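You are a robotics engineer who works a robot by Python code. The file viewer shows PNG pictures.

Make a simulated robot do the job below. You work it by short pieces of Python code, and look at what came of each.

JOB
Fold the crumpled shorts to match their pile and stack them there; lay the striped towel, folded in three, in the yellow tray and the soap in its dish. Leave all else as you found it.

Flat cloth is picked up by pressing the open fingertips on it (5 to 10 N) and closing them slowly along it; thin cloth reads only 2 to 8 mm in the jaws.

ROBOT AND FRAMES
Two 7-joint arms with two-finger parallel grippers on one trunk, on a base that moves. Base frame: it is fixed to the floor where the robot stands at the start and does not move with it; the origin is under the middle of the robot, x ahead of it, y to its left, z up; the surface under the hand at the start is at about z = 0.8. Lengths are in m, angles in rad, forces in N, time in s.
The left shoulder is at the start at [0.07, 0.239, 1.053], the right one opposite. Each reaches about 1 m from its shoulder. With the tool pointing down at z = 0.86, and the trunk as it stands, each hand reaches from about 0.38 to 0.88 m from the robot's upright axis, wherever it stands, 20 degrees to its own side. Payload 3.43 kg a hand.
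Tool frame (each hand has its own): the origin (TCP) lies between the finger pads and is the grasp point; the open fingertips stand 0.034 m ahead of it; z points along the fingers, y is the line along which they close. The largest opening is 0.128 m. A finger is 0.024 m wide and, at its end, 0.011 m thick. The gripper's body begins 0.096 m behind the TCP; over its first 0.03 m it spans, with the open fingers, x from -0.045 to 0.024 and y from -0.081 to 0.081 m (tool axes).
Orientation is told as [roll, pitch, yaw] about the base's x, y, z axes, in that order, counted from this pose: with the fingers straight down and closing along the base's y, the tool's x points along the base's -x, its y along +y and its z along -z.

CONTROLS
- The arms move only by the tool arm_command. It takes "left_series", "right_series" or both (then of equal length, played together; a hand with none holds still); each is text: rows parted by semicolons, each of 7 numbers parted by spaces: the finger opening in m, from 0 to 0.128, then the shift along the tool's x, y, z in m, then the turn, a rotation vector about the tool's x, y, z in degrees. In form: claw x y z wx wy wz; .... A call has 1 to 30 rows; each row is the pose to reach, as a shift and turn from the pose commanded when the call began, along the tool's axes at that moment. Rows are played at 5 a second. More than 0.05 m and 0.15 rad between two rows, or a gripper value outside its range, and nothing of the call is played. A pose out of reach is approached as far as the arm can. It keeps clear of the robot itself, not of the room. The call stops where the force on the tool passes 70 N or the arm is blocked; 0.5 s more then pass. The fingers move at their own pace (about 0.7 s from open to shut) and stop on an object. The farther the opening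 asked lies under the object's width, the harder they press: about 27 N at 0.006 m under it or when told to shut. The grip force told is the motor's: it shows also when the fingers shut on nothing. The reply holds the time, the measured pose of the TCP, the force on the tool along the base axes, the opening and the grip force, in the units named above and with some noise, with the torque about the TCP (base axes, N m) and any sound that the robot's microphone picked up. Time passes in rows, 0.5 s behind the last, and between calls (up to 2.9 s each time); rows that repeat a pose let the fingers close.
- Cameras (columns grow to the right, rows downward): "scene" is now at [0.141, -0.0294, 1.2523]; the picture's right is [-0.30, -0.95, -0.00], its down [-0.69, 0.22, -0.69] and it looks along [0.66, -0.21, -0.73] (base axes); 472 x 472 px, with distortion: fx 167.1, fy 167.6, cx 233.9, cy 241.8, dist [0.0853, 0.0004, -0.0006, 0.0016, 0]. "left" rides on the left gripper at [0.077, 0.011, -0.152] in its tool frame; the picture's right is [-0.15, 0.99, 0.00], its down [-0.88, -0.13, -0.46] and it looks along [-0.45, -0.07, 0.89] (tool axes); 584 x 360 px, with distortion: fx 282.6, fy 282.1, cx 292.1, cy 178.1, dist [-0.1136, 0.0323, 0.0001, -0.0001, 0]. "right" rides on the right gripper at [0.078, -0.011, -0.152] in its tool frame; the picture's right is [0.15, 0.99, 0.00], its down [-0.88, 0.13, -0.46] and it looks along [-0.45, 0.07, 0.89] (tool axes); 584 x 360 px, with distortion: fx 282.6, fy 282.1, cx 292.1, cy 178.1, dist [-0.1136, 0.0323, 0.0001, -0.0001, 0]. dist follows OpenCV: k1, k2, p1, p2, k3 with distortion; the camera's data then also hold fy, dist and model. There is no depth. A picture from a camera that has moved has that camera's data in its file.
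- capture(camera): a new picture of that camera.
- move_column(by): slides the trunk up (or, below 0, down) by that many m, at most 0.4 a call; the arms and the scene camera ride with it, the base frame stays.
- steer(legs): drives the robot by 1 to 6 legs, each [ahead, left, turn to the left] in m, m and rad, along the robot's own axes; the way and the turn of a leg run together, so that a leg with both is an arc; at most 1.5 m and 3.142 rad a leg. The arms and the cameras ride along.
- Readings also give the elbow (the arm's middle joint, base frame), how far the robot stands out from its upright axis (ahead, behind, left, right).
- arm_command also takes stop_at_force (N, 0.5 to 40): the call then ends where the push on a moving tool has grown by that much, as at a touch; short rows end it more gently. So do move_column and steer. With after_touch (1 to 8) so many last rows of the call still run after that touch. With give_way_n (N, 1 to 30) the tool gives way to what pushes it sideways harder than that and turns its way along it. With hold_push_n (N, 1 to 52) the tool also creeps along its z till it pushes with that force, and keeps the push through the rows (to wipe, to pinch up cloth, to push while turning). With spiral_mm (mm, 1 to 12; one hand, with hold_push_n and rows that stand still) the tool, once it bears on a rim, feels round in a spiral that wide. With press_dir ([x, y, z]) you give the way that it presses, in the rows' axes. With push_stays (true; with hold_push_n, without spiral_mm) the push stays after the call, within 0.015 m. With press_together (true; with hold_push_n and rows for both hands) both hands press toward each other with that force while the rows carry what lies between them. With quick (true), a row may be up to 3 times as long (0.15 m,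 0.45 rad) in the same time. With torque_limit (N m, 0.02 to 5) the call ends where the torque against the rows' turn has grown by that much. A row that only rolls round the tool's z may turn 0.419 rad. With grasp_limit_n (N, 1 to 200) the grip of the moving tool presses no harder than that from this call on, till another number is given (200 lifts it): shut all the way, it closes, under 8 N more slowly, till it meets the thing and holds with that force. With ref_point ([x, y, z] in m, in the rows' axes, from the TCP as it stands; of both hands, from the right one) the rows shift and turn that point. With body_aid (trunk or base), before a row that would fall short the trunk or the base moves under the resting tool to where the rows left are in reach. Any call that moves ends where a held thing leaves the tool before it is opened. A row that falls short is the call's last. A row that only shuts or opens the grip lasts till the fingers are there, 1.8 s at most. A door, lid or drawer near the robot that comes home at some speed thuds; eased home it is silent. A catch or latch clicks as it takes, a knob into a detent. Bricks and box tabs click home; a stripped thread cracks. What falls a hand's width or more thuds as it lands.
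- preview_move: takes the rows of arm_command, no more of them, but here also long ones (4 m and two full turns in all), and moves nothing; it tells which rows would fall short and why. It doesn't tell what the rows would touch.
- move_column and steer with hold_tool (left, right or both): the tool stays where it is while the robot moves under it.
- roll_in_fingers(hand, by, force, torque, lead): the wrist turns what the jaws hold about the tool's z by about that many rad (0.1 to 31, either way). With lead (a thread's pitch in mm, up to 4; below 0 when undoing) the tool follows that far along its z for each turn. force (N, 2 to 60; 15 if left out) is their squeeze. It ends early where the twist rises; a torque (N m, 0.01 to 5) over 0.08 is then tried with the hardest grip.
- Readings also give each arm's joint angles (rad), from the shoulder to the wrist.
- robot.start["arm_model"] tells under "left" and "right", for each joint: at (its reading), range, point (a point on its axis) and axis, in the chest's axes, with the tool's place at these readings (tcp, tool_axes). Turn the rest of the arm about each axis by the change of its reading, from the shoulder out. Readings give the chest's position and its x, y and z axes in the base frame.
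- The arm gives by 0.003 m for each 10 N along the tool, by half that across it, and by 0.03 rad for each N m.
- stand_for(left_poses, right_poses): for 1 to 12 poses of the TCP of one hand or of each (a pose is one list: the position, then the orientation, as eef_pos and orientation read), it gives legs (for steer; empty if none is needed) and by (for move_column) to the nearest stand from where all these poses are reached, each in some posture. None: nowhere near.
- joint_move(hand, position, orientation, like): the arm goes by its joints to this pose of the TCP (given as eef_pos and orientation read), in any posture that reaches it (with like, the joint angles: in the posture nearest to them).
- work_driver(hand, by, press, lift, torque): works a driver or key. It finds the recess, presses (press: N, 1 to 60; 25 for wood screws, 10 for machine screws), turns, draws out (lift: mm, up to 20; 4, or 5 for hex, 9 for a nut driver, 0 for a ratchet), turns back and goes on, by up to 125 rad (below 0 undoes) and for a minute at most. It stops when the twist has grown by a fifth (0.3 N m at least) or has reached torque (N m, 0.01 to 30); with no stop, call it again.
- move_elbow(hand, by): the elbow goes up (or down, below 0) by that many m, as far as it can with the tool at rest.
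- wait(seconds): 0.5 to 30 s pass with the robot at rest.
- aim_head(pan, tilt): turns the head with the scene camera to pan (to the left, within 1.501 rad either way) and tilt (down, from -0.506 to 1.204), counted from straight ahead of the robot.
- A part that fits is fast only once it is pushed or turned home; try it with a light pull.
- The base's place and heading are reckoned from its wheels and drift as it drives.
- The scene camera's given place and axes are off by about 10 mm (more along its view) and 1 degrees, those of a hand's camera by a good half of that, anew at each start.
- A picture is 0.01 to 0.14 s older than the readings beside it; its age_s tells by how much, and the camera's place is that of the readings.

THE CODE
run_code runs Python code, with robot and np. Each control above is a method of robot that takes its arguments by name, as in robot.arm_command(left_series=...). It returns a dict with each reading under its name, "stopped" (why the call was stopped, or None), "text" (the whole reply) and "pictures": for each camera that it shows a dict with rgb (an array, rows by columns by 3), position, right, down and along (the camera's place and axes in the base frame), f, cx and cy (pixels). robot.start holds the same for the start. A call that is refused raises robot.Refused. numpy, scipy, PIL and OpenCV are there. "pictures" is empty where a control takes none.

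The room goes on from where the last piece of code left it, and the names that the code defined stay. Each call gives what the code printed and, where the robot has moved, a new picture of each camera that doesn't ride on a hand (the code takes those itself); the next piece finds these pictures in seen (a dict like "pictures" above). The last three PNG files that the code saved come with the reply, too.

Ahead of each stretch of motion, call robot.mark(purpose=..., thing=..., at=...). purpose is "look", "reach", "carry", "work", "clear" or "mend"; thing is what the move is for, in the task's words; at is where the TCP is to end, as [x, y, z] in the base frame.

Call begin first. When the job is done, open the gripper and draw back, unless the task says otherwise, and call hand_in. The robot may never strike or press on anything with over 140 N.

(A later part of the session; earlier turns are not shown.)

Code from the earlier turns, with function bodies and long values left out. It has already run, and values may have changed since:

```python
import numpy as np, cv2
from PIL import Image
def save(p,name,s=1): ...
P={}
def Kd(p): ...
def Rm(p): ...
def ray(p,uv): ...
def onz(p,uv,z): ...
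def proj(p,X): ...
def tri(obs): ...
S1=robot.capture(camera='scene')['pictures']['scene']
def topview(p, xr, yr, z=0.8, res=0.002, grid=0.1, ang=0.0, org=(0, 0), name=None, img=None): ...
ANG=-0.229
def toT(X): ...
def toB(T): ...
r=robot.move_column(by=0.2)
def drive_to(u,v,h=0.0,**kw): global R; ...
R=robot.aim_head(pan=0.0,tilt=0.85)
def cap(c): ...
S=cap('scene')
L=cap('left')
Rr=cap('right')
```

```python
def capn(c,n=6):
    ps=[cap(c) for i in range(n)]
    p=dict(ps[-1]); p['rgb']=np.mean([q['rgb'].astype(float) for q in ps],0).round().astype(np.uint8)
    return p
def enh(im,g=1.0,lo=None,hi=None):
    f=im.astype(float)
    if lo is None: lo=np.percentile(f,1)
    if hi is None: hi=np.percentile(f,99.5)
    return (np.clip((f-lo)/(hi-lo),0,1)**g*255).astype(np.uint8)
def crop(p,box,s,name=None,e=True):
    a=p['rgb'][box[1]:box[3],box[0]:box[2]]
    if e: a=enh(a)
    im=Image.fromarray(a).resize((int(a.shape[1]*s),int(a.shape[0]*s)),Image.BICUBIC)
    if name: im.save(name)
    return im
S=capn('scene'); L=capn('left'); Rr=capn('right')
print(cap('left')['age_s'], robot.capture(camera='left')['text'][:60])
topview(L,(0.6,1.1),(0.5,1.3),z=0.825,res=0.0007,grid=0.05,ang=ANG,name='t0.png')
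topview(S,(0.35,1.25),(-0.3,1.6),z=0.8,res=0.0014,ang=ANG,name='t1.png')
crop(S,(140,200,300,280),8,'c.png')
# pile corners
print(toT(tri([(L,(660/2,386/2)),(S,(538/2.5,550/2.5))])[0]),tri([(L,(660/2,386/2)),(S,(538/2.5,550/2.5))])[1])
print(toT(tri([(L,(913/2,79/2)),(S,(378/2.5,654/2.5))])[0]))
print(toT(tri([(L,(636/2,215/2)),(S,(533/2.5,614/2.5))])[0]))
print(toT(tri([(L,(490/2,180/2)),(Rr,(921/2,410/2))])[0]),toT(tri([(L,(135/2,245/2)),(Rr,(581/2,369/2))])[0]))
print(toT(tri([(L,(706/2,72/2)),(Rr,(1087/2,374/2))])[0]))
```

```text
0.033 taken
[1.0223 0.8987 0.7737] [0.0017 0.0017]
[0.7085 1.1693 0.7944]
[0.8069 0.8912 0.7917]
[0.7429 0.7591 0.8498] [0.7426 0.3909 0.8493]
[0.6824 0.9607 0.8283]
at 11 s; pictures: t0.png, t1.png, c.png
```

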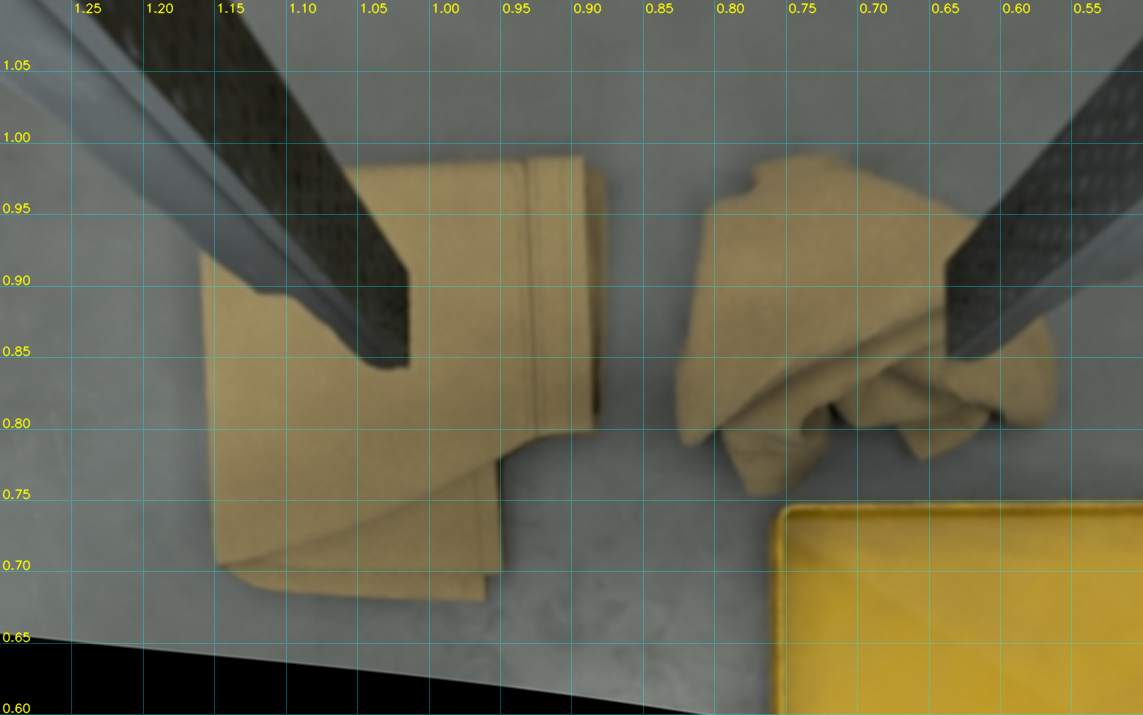

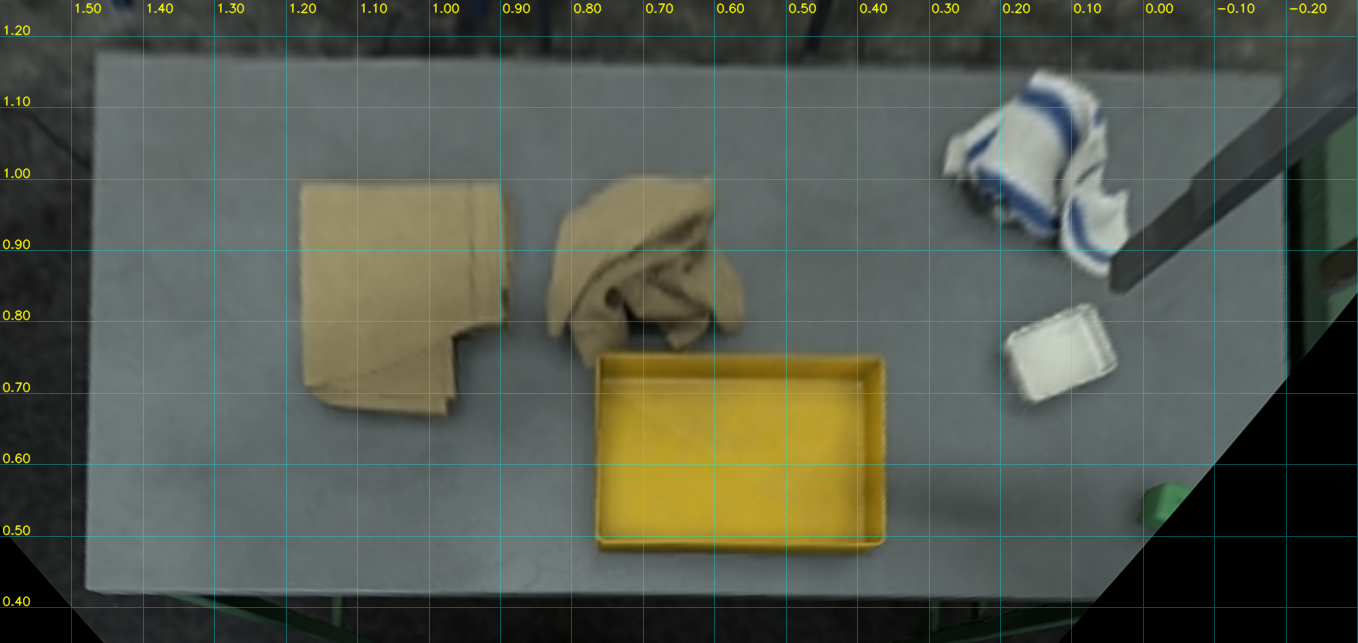

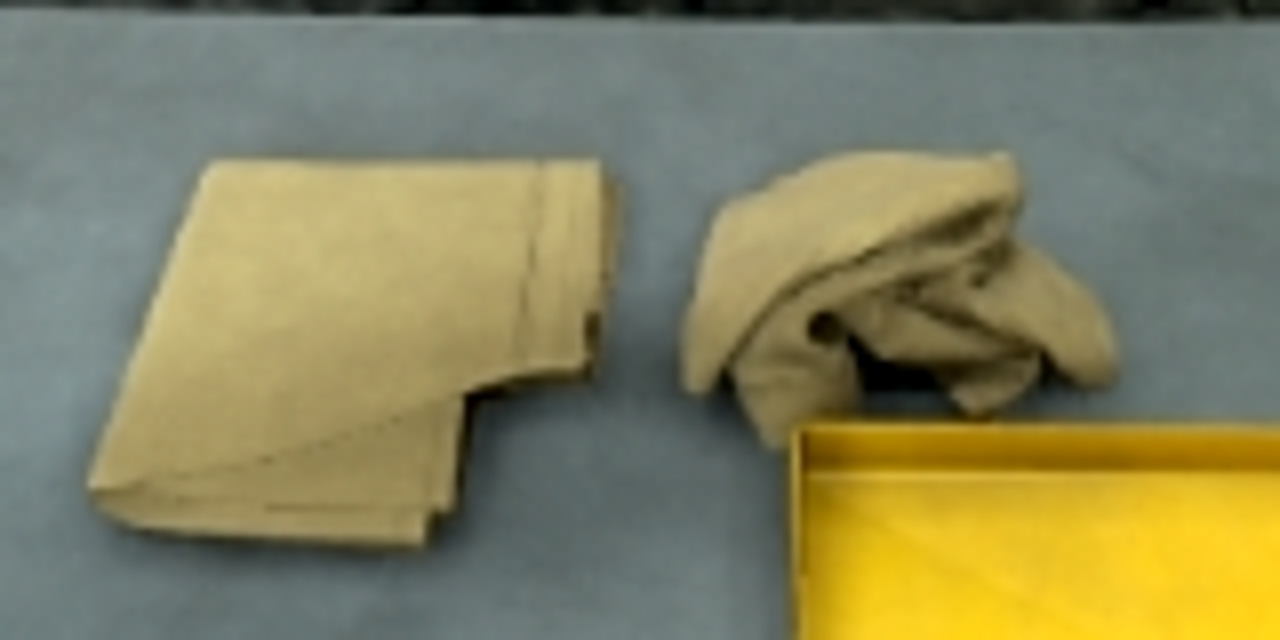

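```python
topview(P['scene'],(0.3,1.3),(-1.5,0.6),z=0.8,res=0.0016,ang=ANG,name='t1.png')
crop(L,(150,80,310,215),8,'c.png')
crop(L,(300,20,470,205),6,'d.png')
```

```text
at 11 s; pictures: t1.png, c.png, d.png
```

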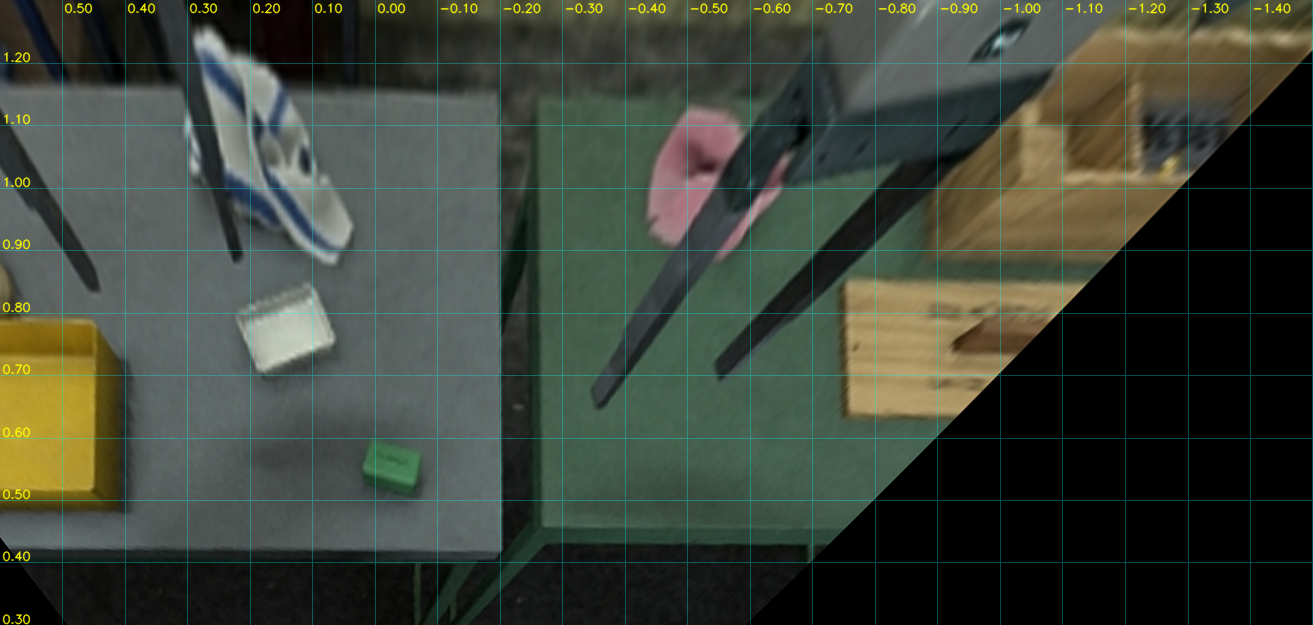

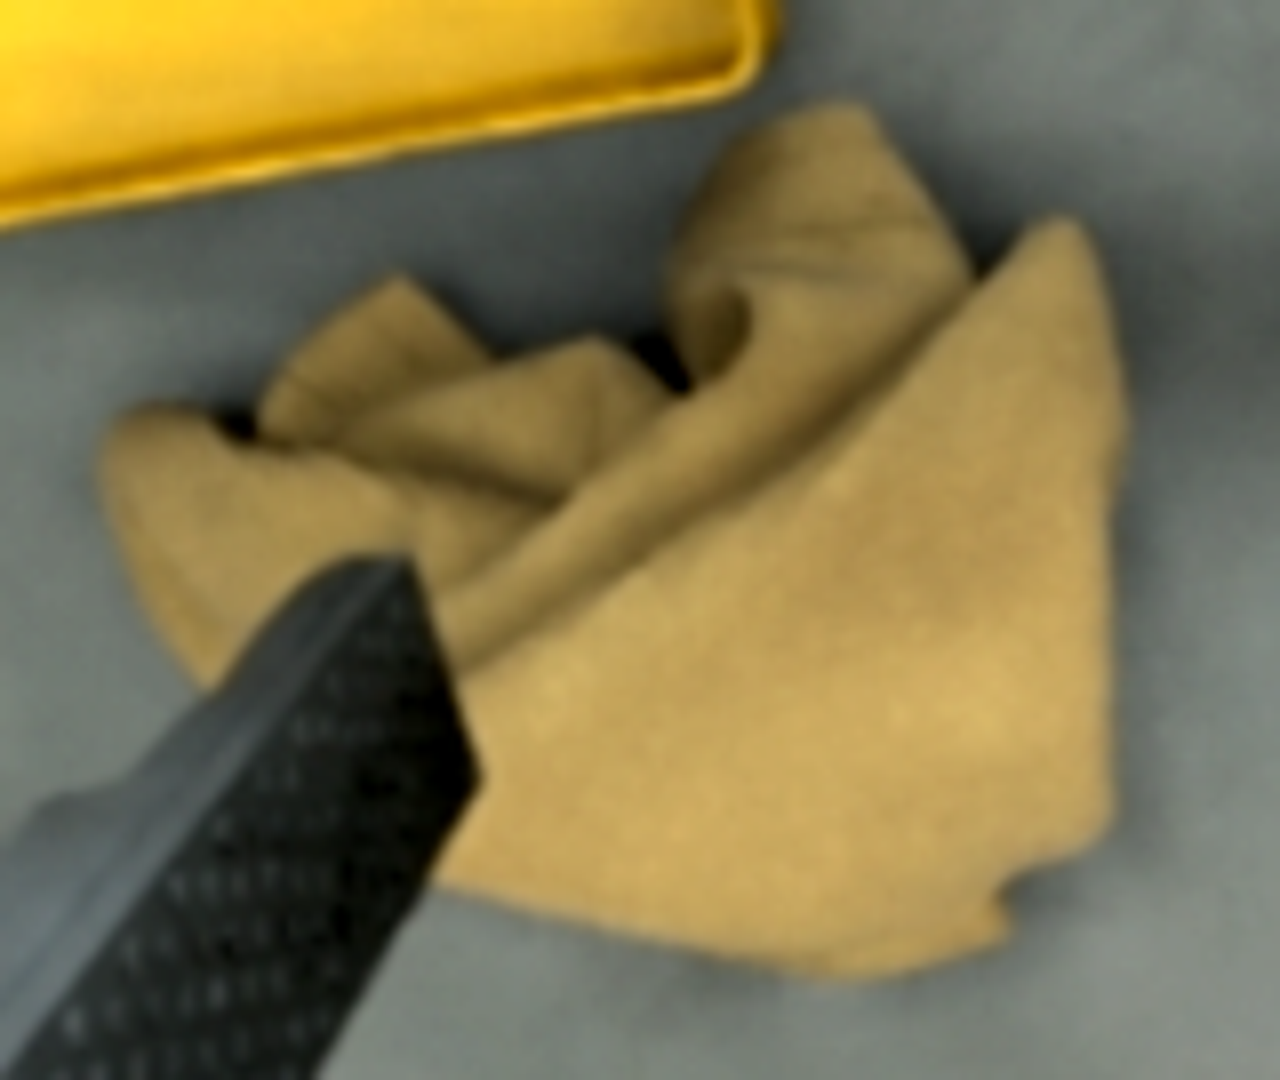

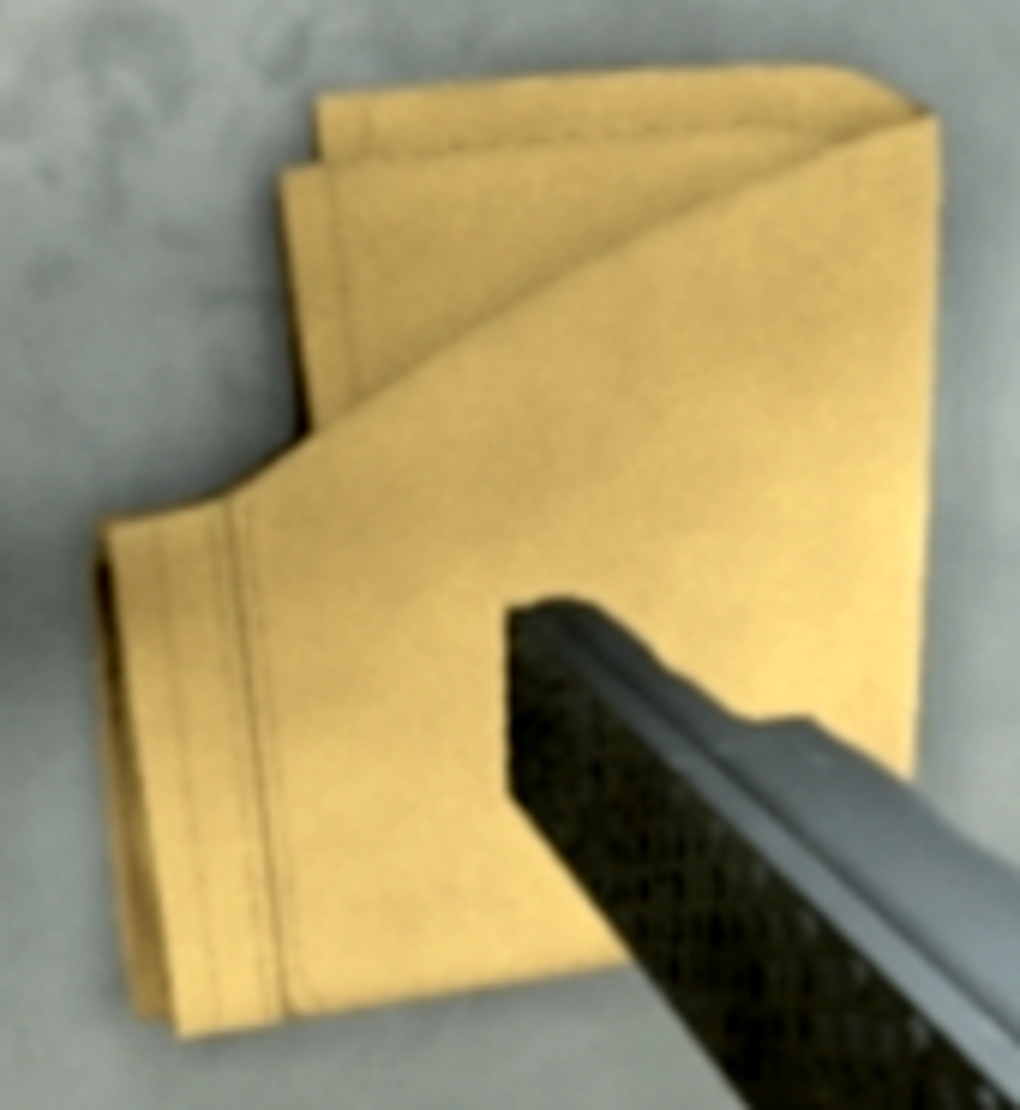

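```python
from scipy.spatial.transform import Rotation as Rot, Slerp
from scipy.interpolate import PchipInterpolator
R0=np.diag([-1.,1,-1]); RT=Rot.from_euler('z',ANG).as_matrix()
def ori(yaw=0,pitch=0,roll=0):
    # degrees, table frame; roll,pitch applied first, then yaw. pitch<0: fingers point ahead; roll>0: fingers point left
    return RT@Rot.from_euler('xyz',[roll,pitch,yaw],degrees=True).as_matrix()@R0
def ori_axes(z,y):
    z=np.array(z,float); z/=np.linalg.norm(z); y=np.array(y,float); y-=z*(y@z); y/=np.linalg.norm(y)
    return RT@np.c_[np.cross(y,z),y,z]
def rpy(M): return Rot.from_matrix(M@R0.T).as_euler('xyz')
def pose(h):
    return np.array(R[h+'_eef_pos']),Rot.from_euler('xyz',R[h+'_orientation']).as_matrix()@R0
def posT(h): return toT(R[h+'_eef_pos'])
GR={'left':0.128,'right':0.128}
def status():
    print('t',R['t'],'stopped',R['stopped'])
    for h in ('left','right'):
        p,M=pose(h); e=Rot.from_matrix(RT.T@M@R0.T).as_euler('xyz',degrees=True)
        print(h,toT(p),'rpy',e.round(1),'w',R[h+'_gripper_width'],'gf',R[h+'_finger_force'],'F',toT(R[h+'_force']).round(1),'q',R[h+'_joint angles'],'elb',toT(R[h+'_elbow']).round(2))
    std=('t:','left_','right_','trunk travel','robot x','stands out','chest','head pan')
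    for l in R['text'].split('\n'):
        if not l.startswith(std): print('  >>',l)
def build(wps,step=0.04,astep=0.12,n=None,ease=True,start=None):
    # wps: dict hand -> list of (posT or None, M or None, grip or None); the same count per hand
    hs=list(wps); K=len(wps[hs[0]]); D={}
    for h in hs:
        p,M=pose(h) if start is None else start[h][:2]
        ps=[toT(p)];Ms=[M];gs=[GR[h] if start is None else start[h][2]]
        for w in wps[h]:
            w=tuple(w)+(None,)*(3-len(w))
            ps.append(ps[-1] if w[0] is None else np.array(w[0],float)); Ms.append(Ms[-1] if w[1] is None else w[1]); gs.append(gs[-1] if w[2] is None else w[2])
        D[h]=(np.array(ps),Rot.from_matrix(np.array(Ms)),np.array(gs))
    T=[0]
    for k in range(K):
        d=0.3
        for h in hs:
            ps,Rs,gs=D[h]
            d=max(d,np.linalg.norm(ps[k+1]-ps[k])/step,(Rs[k].inv()*Rs[k+1]).magnitude()/astep)
        T.append(T[-1]+d)
    T=np.array(T); tt=np.linspace(0,T[-1],1500); F={}; cost=np.zeros(len(tt)-1)
    for h in hs:
        ps,Rs,gs=D[h]
        F[h]=((PchipInterpolator(T,ps) if K>1 else (lambda t,ps=ps: ps[0]+np.outer(t/T[-1],ps[1]-ps[0]))),Slerp(T,Rs),gs)
        pp=F[h][0](tt); rr=F[h][1](np.clip(tt,0,T[-1]))
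        cost=np.maximum(cost,np.maximum(np.linalg.norm(np.diff(pp,axis=0),axis=1)/step,(rr[:-1].inv()*rr[1:]).magnitude()/astep))
    cost+=1e-7; C=np.r_[0,np.cumsum(cost)]
    N=n or max(1,int(np.ceil(C[-1]+(0.9 if ease and C[-1]>2 else 0))))
    w=np.ones(N)
    if ease and N>=4: w[0]=w[-1]=0.55
    ts=np.clip(np.interp(np.cumsum(w)/w.sum()*C[-1],C,tt),0,T[-1]); ts[-1]=T[-1]
    out={}
    for h in hs:
        pp=toB(F[h][0](ts)); rr=F[h][1](ts).as_matrix(); gg=np.interp(ts,T,F[h][2])
        out[h]=list(zip(pp,rr,gg))
    return out
def series(h,rows,base=None):
    p,M=pose(h) if base is None else base; s=[]
    for q,Q,g in rows:
        d=M.T@(q-p); w=Rot.from_matrix(M.T@Q).as_rotvec(degrees=True)
        s.append('%.4f %.4f %.4f %.4f %.2f %.2f %.2f'%(np.clip(g,0,0.128),*d,*w))
    return '; '.join(s)
def play(rows,**kw):
    global R
    N=len(next(iter(rows.values()))); nch=int(np.ceil(N/30)); idx=np.array_split(np.arange(N),nch)
    for ii in idx:
        a={h+'_series':series(h,[rows[h][i] for i in ii]) for h in rows}
        R=robot.arm_command(**a,**kw)
        for h in rows: GR[h]=float(rows[h][ii[-1]][2])
        if R['stopped']: break
    return R
def go(left=None,right=None,step=0.04,astep=0.12,n=None,ease=True,show=True,**kw):
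    w={h:x for h,x in (('left',left),('right',right)) if x is not None}
    play(build(w,step,astep,n,ease),**kw)
    if show: status()
    return R
def prev(left=None,right=None,step=0.04,astep=0.12):
    w={h:x for h,x in (('left',left),('right',right)) if x is not None}
    rows=build(w,step,astep); N=len(next(iter(rows.values())))
    if N>30: rows=build(w,step,astep,n=30)
    r=robot.preview_move(**{h+'_series':series(h,rows[h]) for h in rows})
    print('rows',N,r['text'])
def mark(pu,th,at): robot.mark(purpose=pu,thing=th,at=[float(x) for x in toB(at)])
status()
print(toT(tri([(L,(200,114.5)),(S,(261.8,251.8))])[0]),tri([(L,(200,114.5)),(S,(261.8,251.8))])[1])
print(toT(tri([(L,(200,114.5)),(Rr,(778/2,418/2))])[0]))
prev(right=[([0.76,0.66,1.02],ori(0),0.06)])
```

```text
t 11.0 stopped None
left [0.7474 0.8453 1.2159] rpy [-0.2  0.2  0.2] w 0.1281 gf 0.1 F [-0.1 -0.5  0. ] q [1.922, 0.33, -1.58, 1.447, 1.892, -1.712, 1.143] elb [0.58 1.14 1.4 ]
right [0.5573 0.3664 1.1862] rpy [ 0.4  0.2 -0.7] w 0.1281 gf 0.0 F [ 0.3 -0.1 -0.1] q [2.426, 1.258, -2.08, 2.096, -1.199, 1.717, -2.332] elb [0.3  0.15 1.36]
[0.789  0.6395 0.7656] [0.0051 0.0051]
[0.7963 0.6372 0.7889]
rows 11 every row is in reach
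at 11 s; pictures: scene
```

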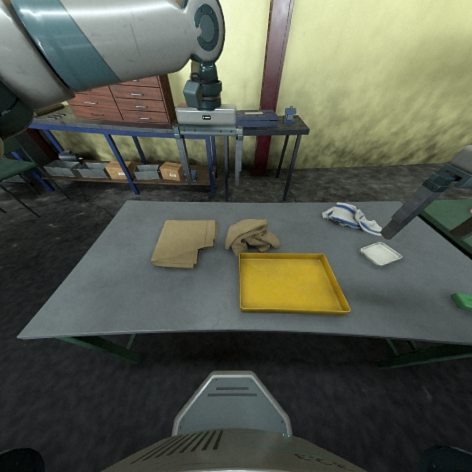

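```python
mark('reach','crumpled shorts',[0.77,0.68,0.99])
go(right=[([0.77,0.68,0.99],ori(0),0.128)],left=[([0.74,0.97,1.14],ori(0),0.128)])
S=capn('scene'); L=capn('left'); Rr=capn('right')
save(Rr,'r.png',2); save(L,'l.png',2)
crop(Rr,(170,40,450,280),4.5,'c.png')
```

```text
t 14.6 stopped None
left [0.7388 0.9719 1.1405] rpy [-0.2  0.2  0.2] w 0.1281 gf 0.1 F [0. 0. 0.] q [1.826, 0.616, -1.613, 1.674, 1.789, -1.651, 1.068] elb [0.54 1.25 1.34]
right [0.7686 0.6815 0.9905] rpy [-0.1  0.2 -0.3] w 0.1281 gf 0.2 F [ 0.4 -0.6 -0.2] q [1.827, 0.379, -2.049, 1.557, -1.312, 1.204, -2.066] elb [0.58 0.42 1.34]
  >> left joints allow a turn about the tool's z of: [4.014, -1.92]
  >> right joints allow a turn about the tool's z of: [5.236, -0.873]
at 15 s; pictures: scene, r.png, l.png, c.png
```

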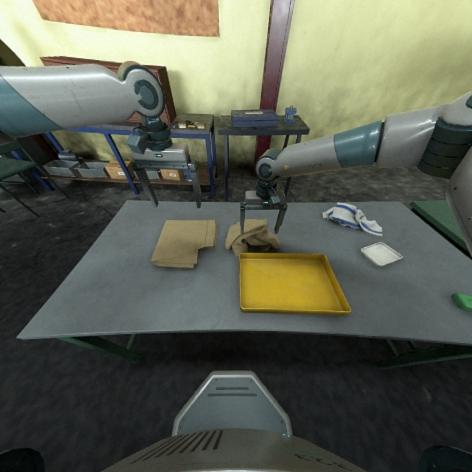

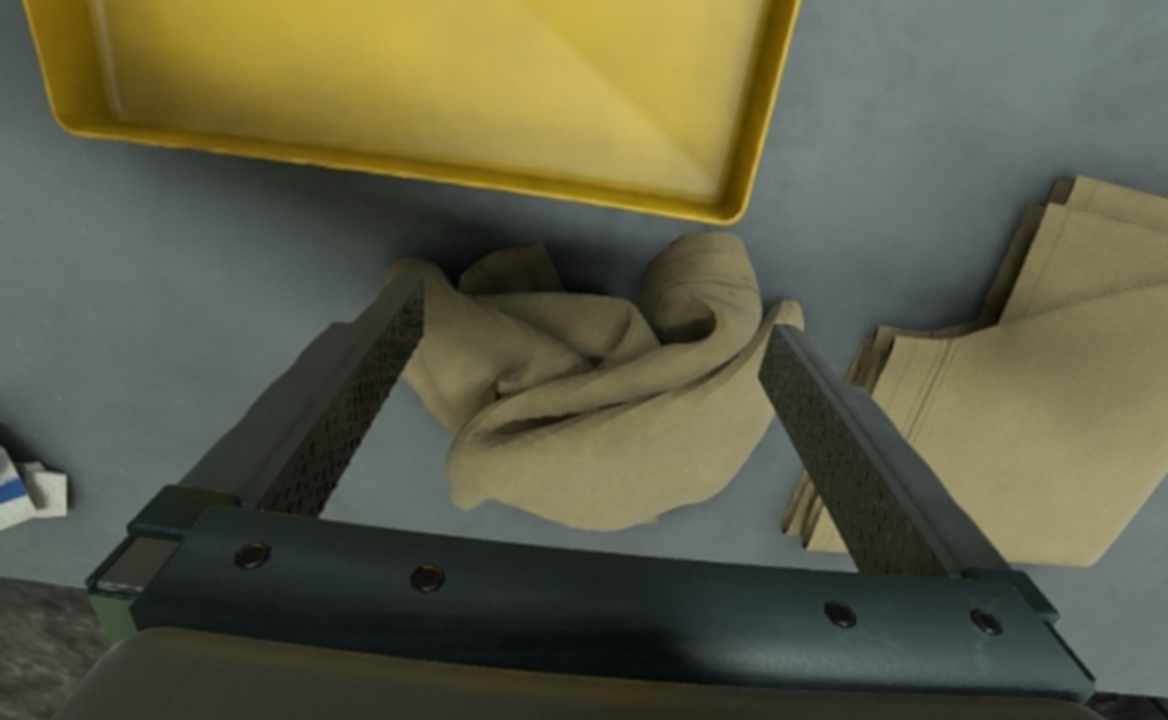

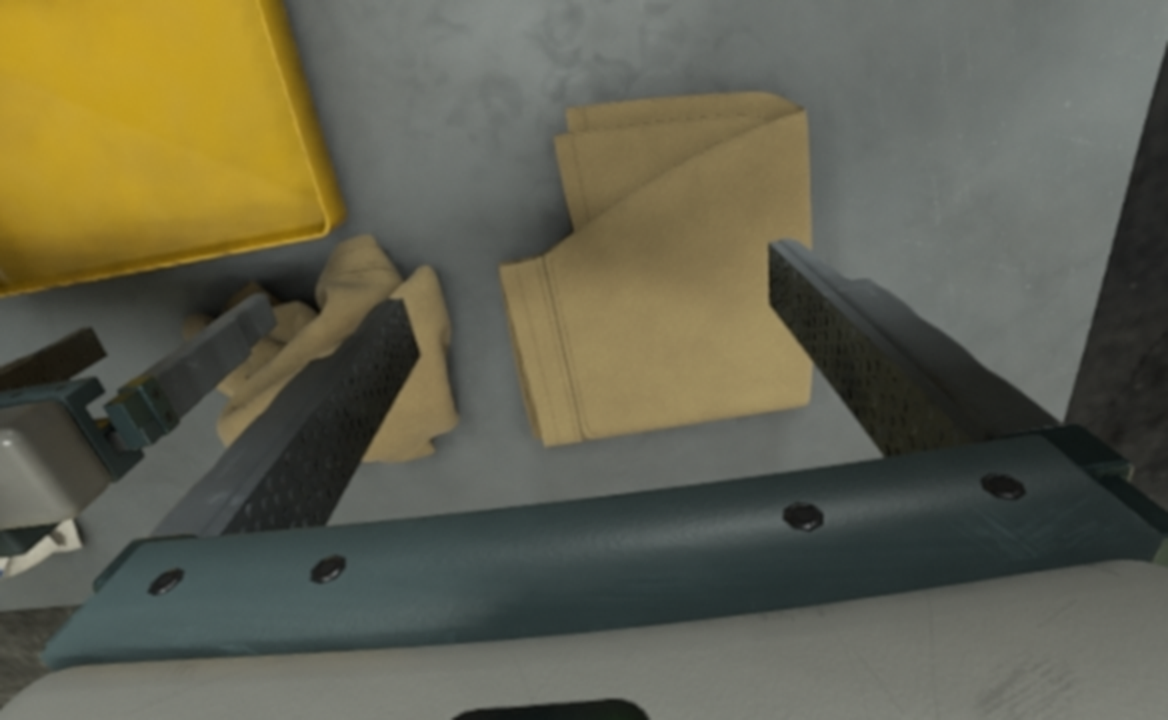

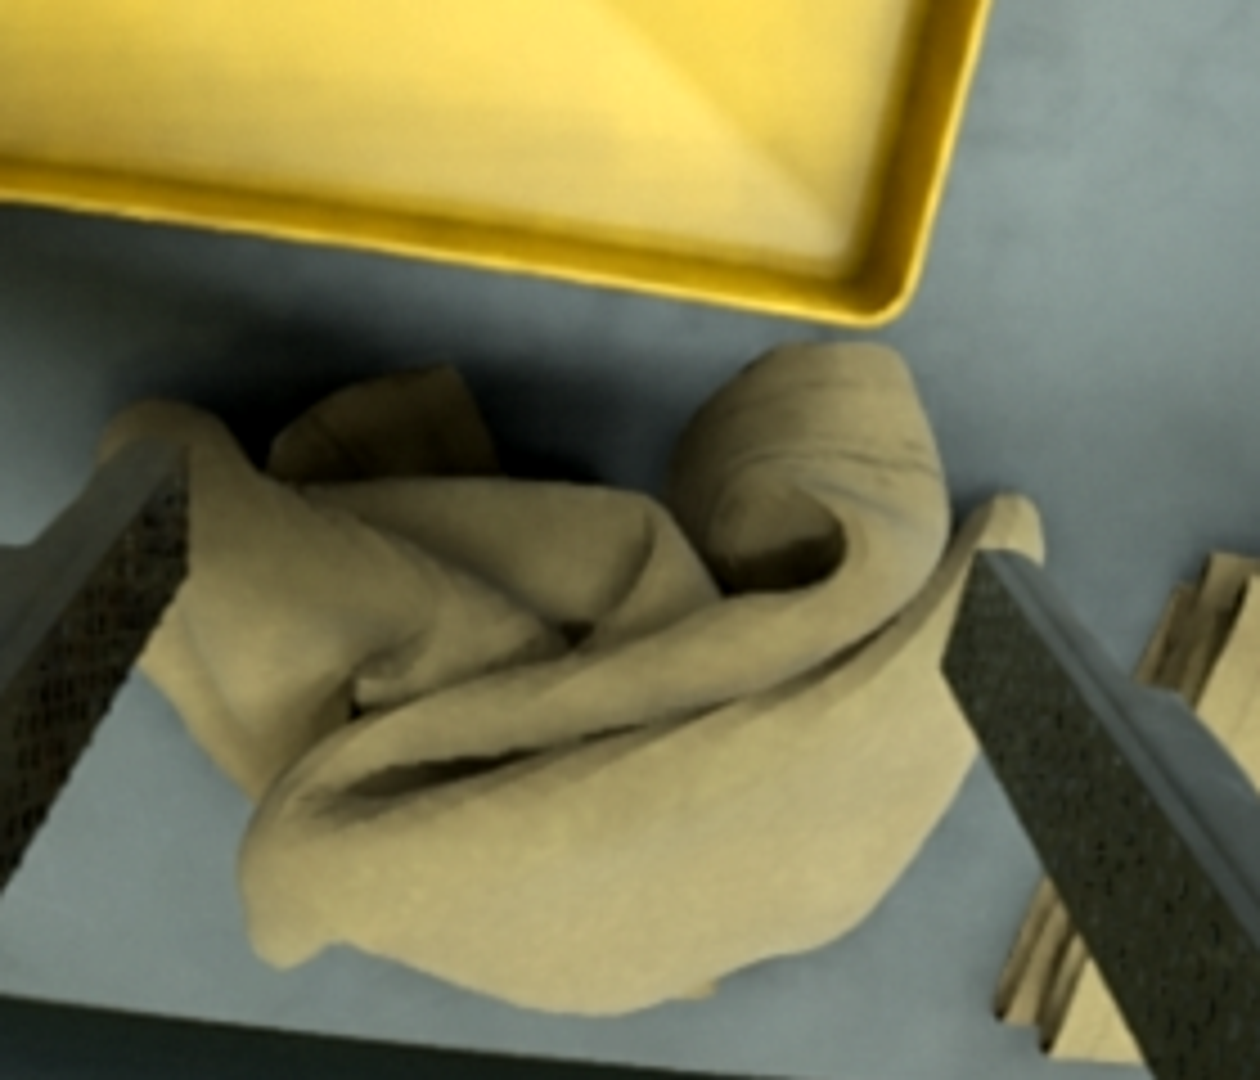

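```python
def ccrop(p,box,s,name,clip=3.0,g=0.6):
    a=p['rgb'][box[1]:box[3],box[0]:box[2]]
    a=cv2.resize(a,None,fx=s,fy=s,interpolation=cv2.INTER_CUBIC)
    a=(255*(a/255.)**g).astype(np.uint8)
    lab=cv2.cvtColor(a,cv2.COLOR_RGB2LAB); lab[...,0]=cv2.createCLAHE(clip,(4,4)).apply(lab[...,0])
    a=cv2.cvtColor(lab,cv2.COLOR_LAB2RGB)
    st=20 if s>=3 else 50
    for x in range((box[0]//st+1)*st,box[2],st): cv2.putText(a,str(x),(int((x-box[0]+.5)*s)-12,14),0,0.45,(255,0,0),1); cv2.line(a,(int((x-box[0]+.5)*s),16),(int((x-box[0]+.5)*s),26),(255,0,0),1)
    for y in range((box[1]//st+1)*st,box[3],st): cv2.putText(a,str(y),(12,int((y-box[1]+.5)*s)+4),0,0.45,(255,0,0),1); cv2.line(a,(0,int((y-box[1]+.5)*s)),(10,int((y-box[1]+.5)*s)),(255,0,0),1)
    Image.fromarray(a).save(name)
Rr=capn('right',20)
ccrop(Rr,(210,100,410,200),7,'c.png')
L=capn('left',20)
ccrop(L,(80,100,250,240),7,'d.png')
def triT(*obs):
    X,res=tri(obs); return toT(X),res
Lold=None
print(toT(onz(Rr,[(270,121),(280,145),(246,127),(230,142),(360,116),(345,140)],0.805)))
print(triT((Rr,(370,118)),(L,(186,118))))
print(triT((Rr,(270,121)),(L,(127,141))))
print('pile waist corner',triT((Rr,(895/2,337/2)),(L,(501/2,267/2))),triT((Rr,(806/2,549/2)),(L,(545/2,446/2))))
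```

```text
[[0.7876 0.6577 0.805 ]
 [0.817  0.6737 0.805 ]
 [0.7993 0.629  0.805 ]
 [0.8218 0.6102 0.805 ]
 [0.7654 0.7657 0.805 ]
 [0.7985 0.7542 0.805 ]]
(array([0.7629, 0.7773, 0.809 ]), array([0.0021, 0.0021]))
(array([0.7826, 0.6584, 0.82  ]), array([0.0007, 0.0007]))
pile waist corner (array([0.805 , 0.8886, 0.8264]), array([0.0037, 0.0037])) (array([0.9956, 0.8931, 0.8244]), array([0.0015, 0.0015]))
at 15 s; pictures: c.png, d.png
```

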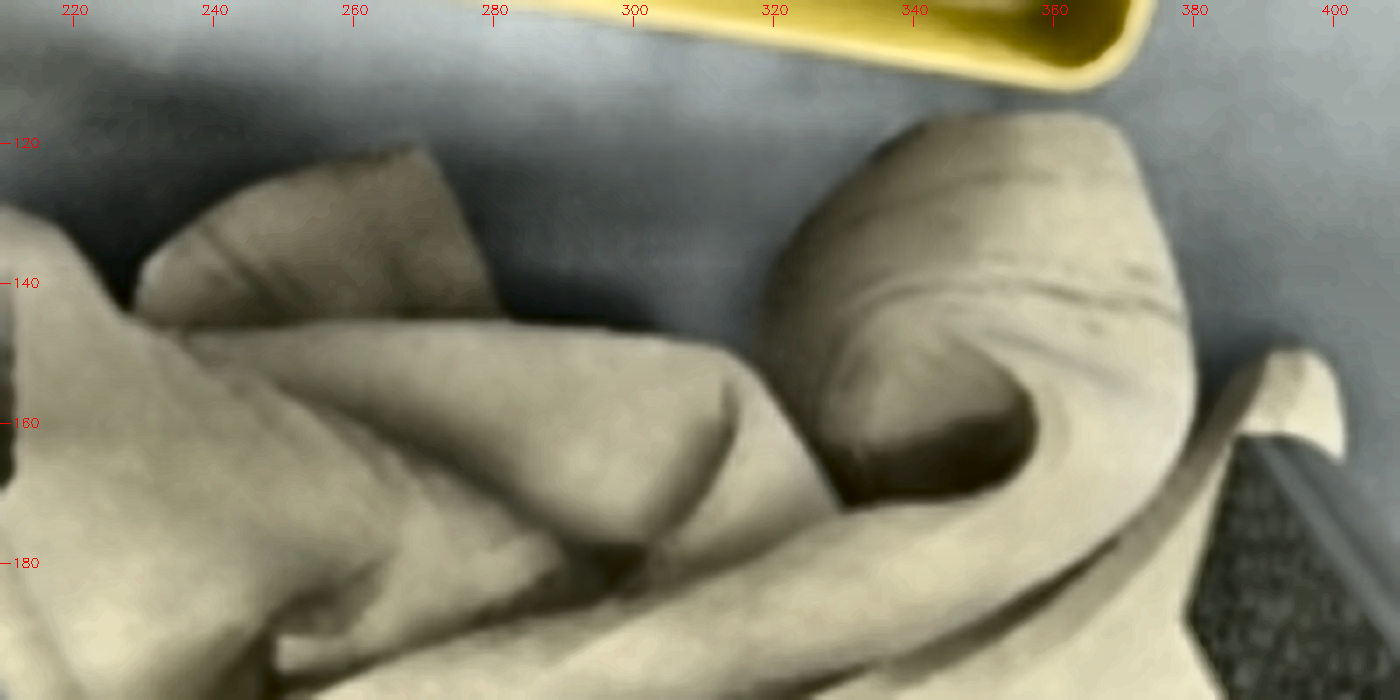

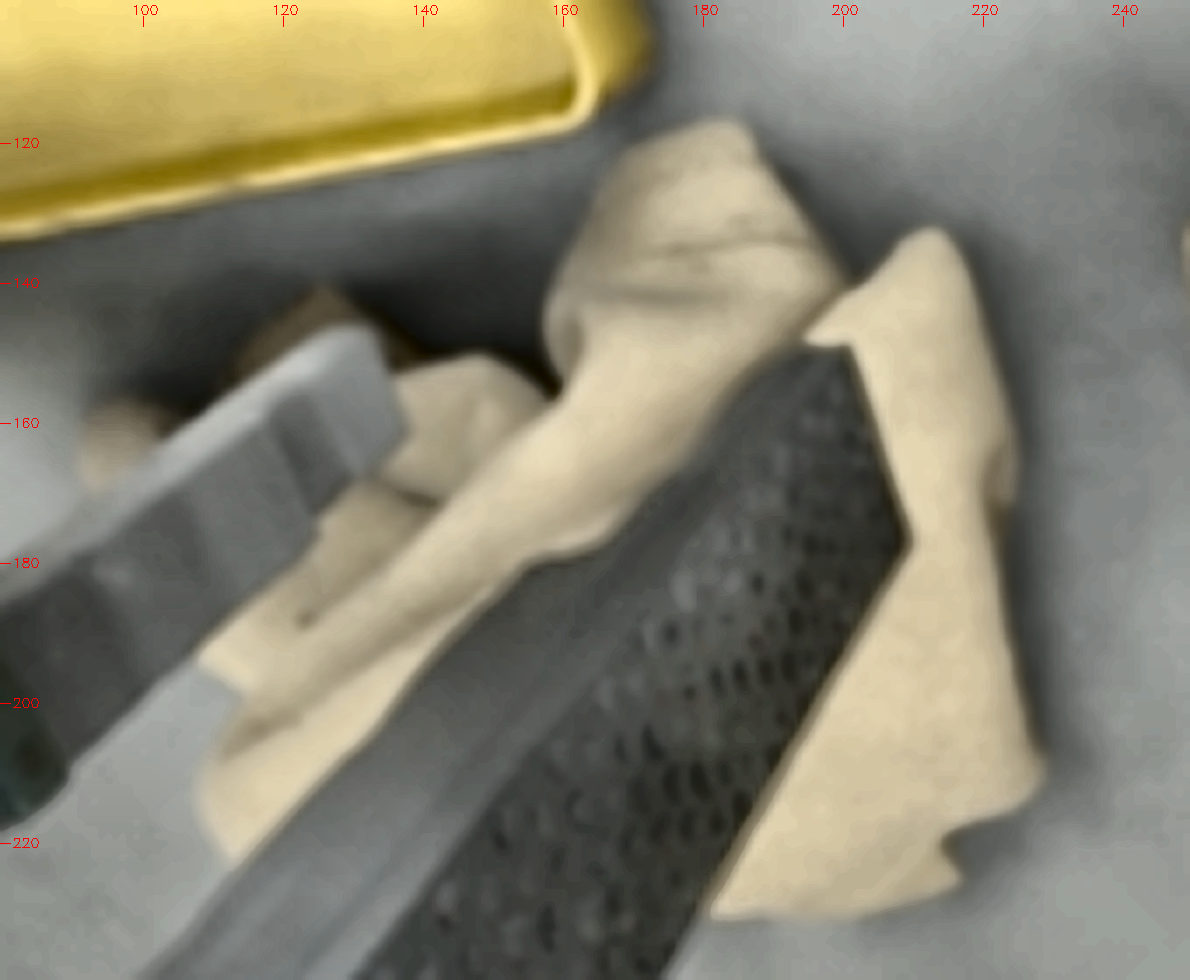

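```python
print('overhang',triT((Rr,(312,149)),(L,(148,150))))
Rr0,L0=Rr,L
mark('reach','waist corner of the shorts',[0.80,0.649,0.836])
go(right=[([0.795,0.652,0.93],ori(20),0.07),([0.798,0.649,0.885],ori(26),0.054)])
Rr=capn('right',10)
def tips(h,w=None,dz=0):
    p,M=pose(h); w=R[h+'_gripper_width'] if w is None else w
    o=[]
    for sg in (-1,1):
        o.append([p+M@np.array([x,sg*(w/2+y),0.034])+[0,0,dz] for x,y in ((-.012,0),(.012,0),(.012,.011),(-.012,.011))])
    return np.array(o)
def overlay(p,h,z,box,s,name,w=None,shift=(0,0),g=0.6):
    T=tips(h,w); T[...,2]=z; T[...,:2]+=toB(np.array(shift,float))
    ccrop(p,box,s,name,g=g,clip=2.0); a=np.array(Image.open(name))
    for t in T:
        uv=(proj(p,t)-np.array(box[:2])+.5)*s
        cv2.polylines(a,[uv.round().astype(np.int32)],True,(0,255,0),1)
    Image.fromarray(a).save(name)
overlay(Rr,'right',0.805,(150,40,450,260),4,'c.png')
```

```text
overhang (array([0.7984, 0.7094, 0.8486]), array([0.0019, 0.0019]))
t 16.0 stopped None
left [0.7387 0.9719 1.1406] rpy [-0.2  0.2  0.2] w 0.1281 gf 0.0 F [-0.4  0.1  0.2] q [1.826, 0.618, -1.611, 1.674, 1.789, -1.651, 1.068] elb [0.54 1.25 1.34]
right [0.7983 0.649  0.8849] rpy [-0.  -0.1 26.5] w 0.0542 gf 0.0 F [ 0.2 -0.7  0.9] q [1.639, 0.384, -2.063, 1.403, -1.424, 1.119, -2.635] elb [0.59 0.42 1.26]
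  >> right joints allow a turn about the tool's z of: [5.76, -0.349]
at 16 s; pictures: scene, c.png
```

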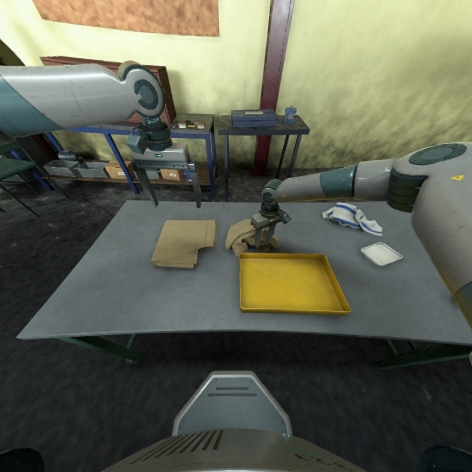

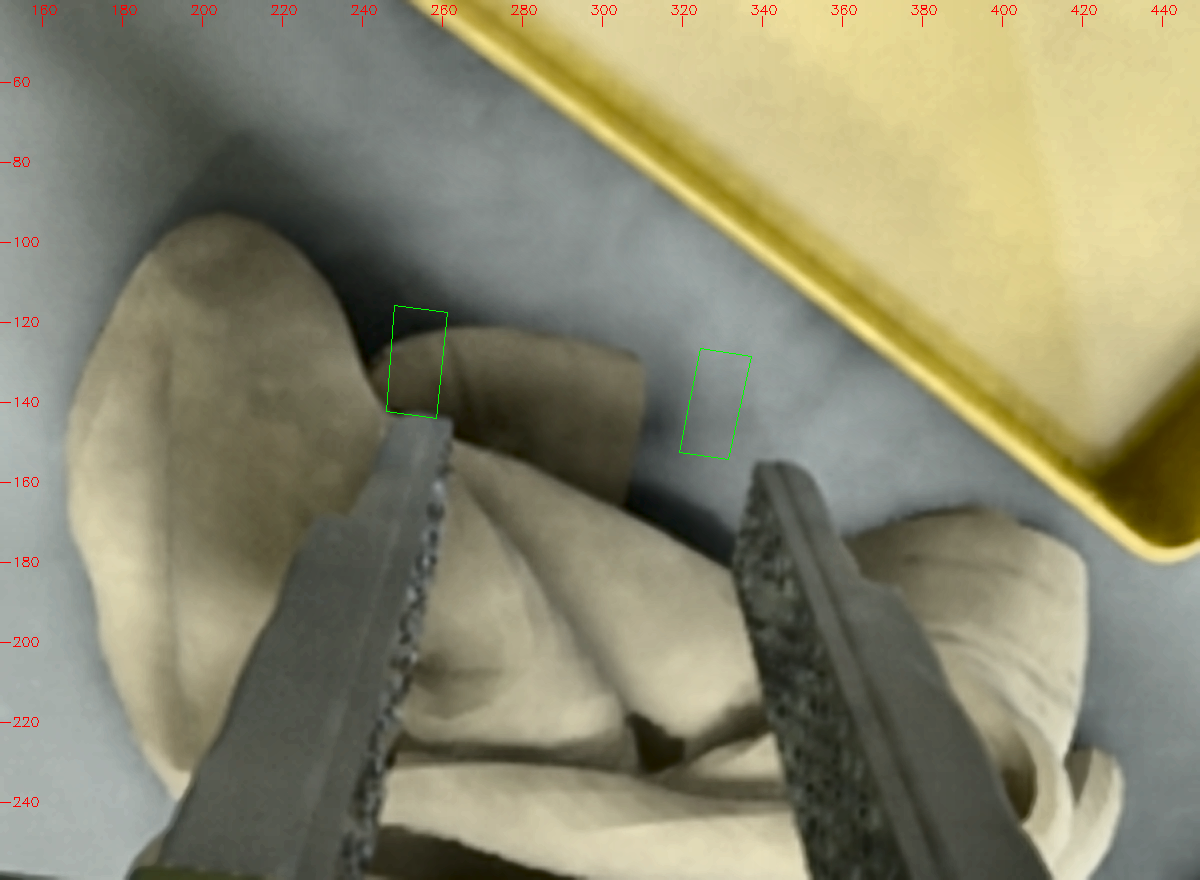

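```python
print(triT((Rr0,(270,121)),(Rr,(310,129))),triT((Rr0,(238,132)),(Rr,(262,123))))
go(right=[([0.801,0.652,0.826],ori(26),0.054)],step=0.012,stop_at_force=4,ease=False)
Rr=capn('right',6); ccrop(Rr,(150,80,450,300),4,'c.png',clip=2)
```

```text
(array([0.7842, 0.6577, 0.8123]), array([0.0014, 0.0014])) (array([0.8003, 0.6217, 0.8205]), array([0.0015, 0.0015]))
t 18.6 stopped stopped in row 5 (right hand): the force on the tool changed by as much as was asked; the commanded pose now lies on the row's line, as far along as the tool got
left [0.7391 0.9719 1.1402] rpy [-0.2  0.2  0.2] w 0.1281 gf 0.1 F [-0.4 -0.5  0.3] q [1.84, 0.616, -1.635, 1.672, 1.799, -1.637, 1.063] elb [0.54 1.25 1.35]
right [0.8009 0.6513 0.8466] rpy [-0.4 -0.2 25.9] w 0.0542 gf 0.2 F [-0.7 -0.4  3.4] q [1.588, 0.353, -2.096, 1.351, -1.44, 1.066, -2.634] elb [0.6  0.43 1.24]
  >> right joints allow a turn about the tool's z of: [5.76, -0.349]
  >> stopped in row 5 (right hand): the force on the tool changed by as much as was asked; the commanded pose now lies on the row's line, as far along as the tool got
at 19 s; pictures: scene, c.png
```

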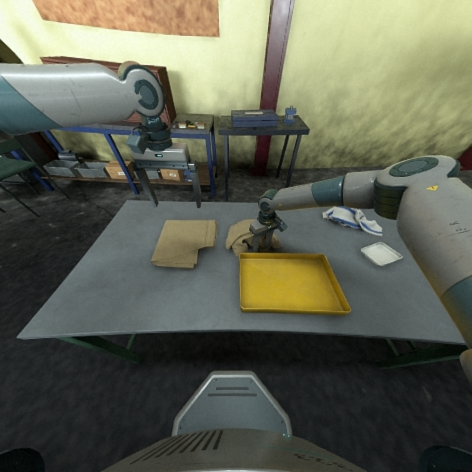

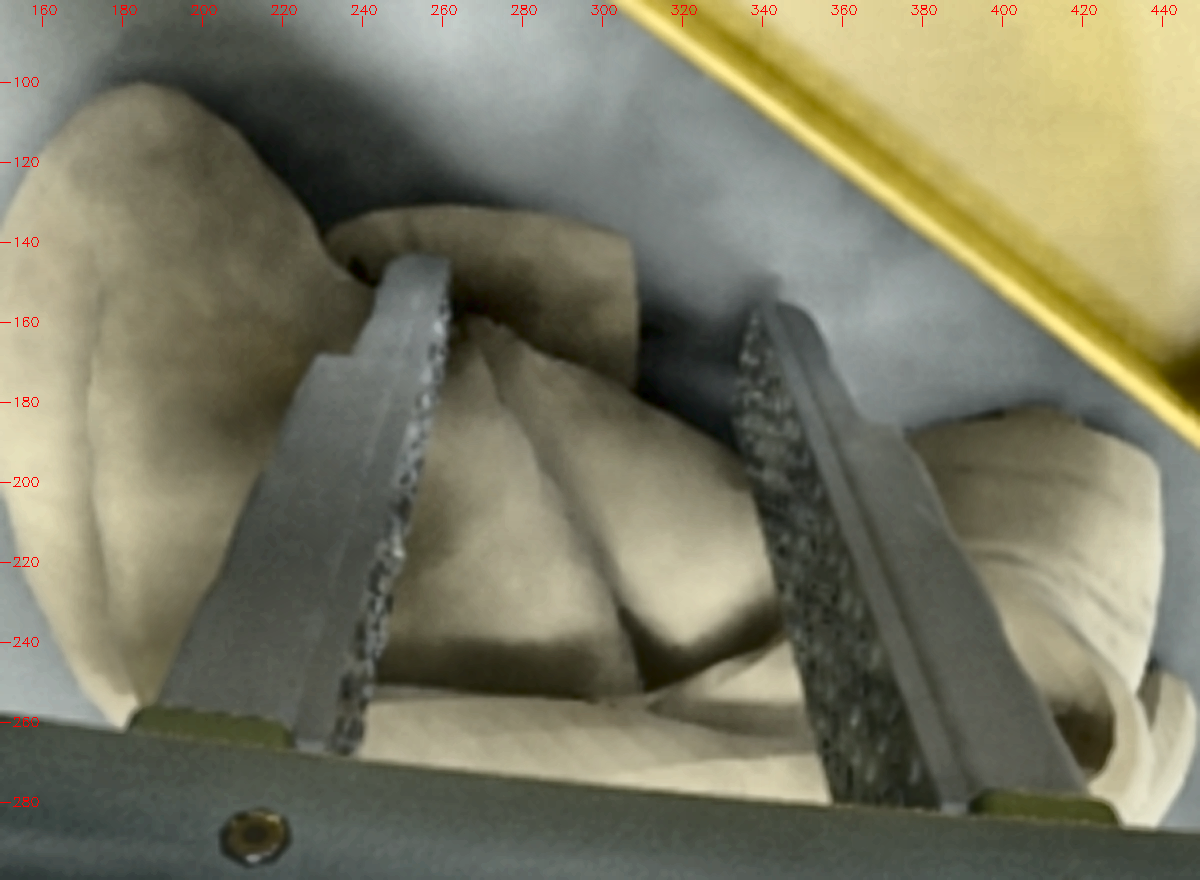

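```python
def pinch(hs,push=7,n=8,shift=None):
    global R
    hs=[hs] if isinstance(hs,str) else hs; a={}
    for h in hs:
        w0=GR[h]; p,M=pose(h); d=np.zeros(3) if shift is None else toB(np.array(shift[h] if isinstance(shift,dict) else shift,float))
        rows=[(p,M,w0)]*2+[(p+d*(i+1)/n,M,w0*(1-(i+1)/n)) for i in range(n)]+[(p+d,M,0.0)]*2
        a[h+'_series']=series(h,rows); GR[h]=0.0
    R=robot.arm_command(**a,hold_push_n=push); status()
pinch('right')
Rr=capn('right',6); ccrop(Rr,(150,80,450,300),4,'c.png',clip=2)
```

```text
t 23.6 stopped None
left [0.7384 0.9722 1.1408] rpy [-0.2  0.2  0.2] w 0.1281 gf 0.1 F [-0.4  0.2  0. ] q [1.84, 0.616, -1.635, 1.672, 1.799, -1.637, 1.063] elb [0.54 1.25 1.35]
right [0.801  0.6512 0.8404] rpy [ 0.  -0.2 25.7] w 0.0021 gf 26.7 F [-1.8 -0.   7.8] q [1.574, 0.353, -2.091, 1.337, -1.44, 1.061, -2.642] elb [0.6  0.43 1.24]
  >> right joints allow a turn about the tool's z of: [5.76, -0.349]
at 24 s; pictures: scene, c.png
```

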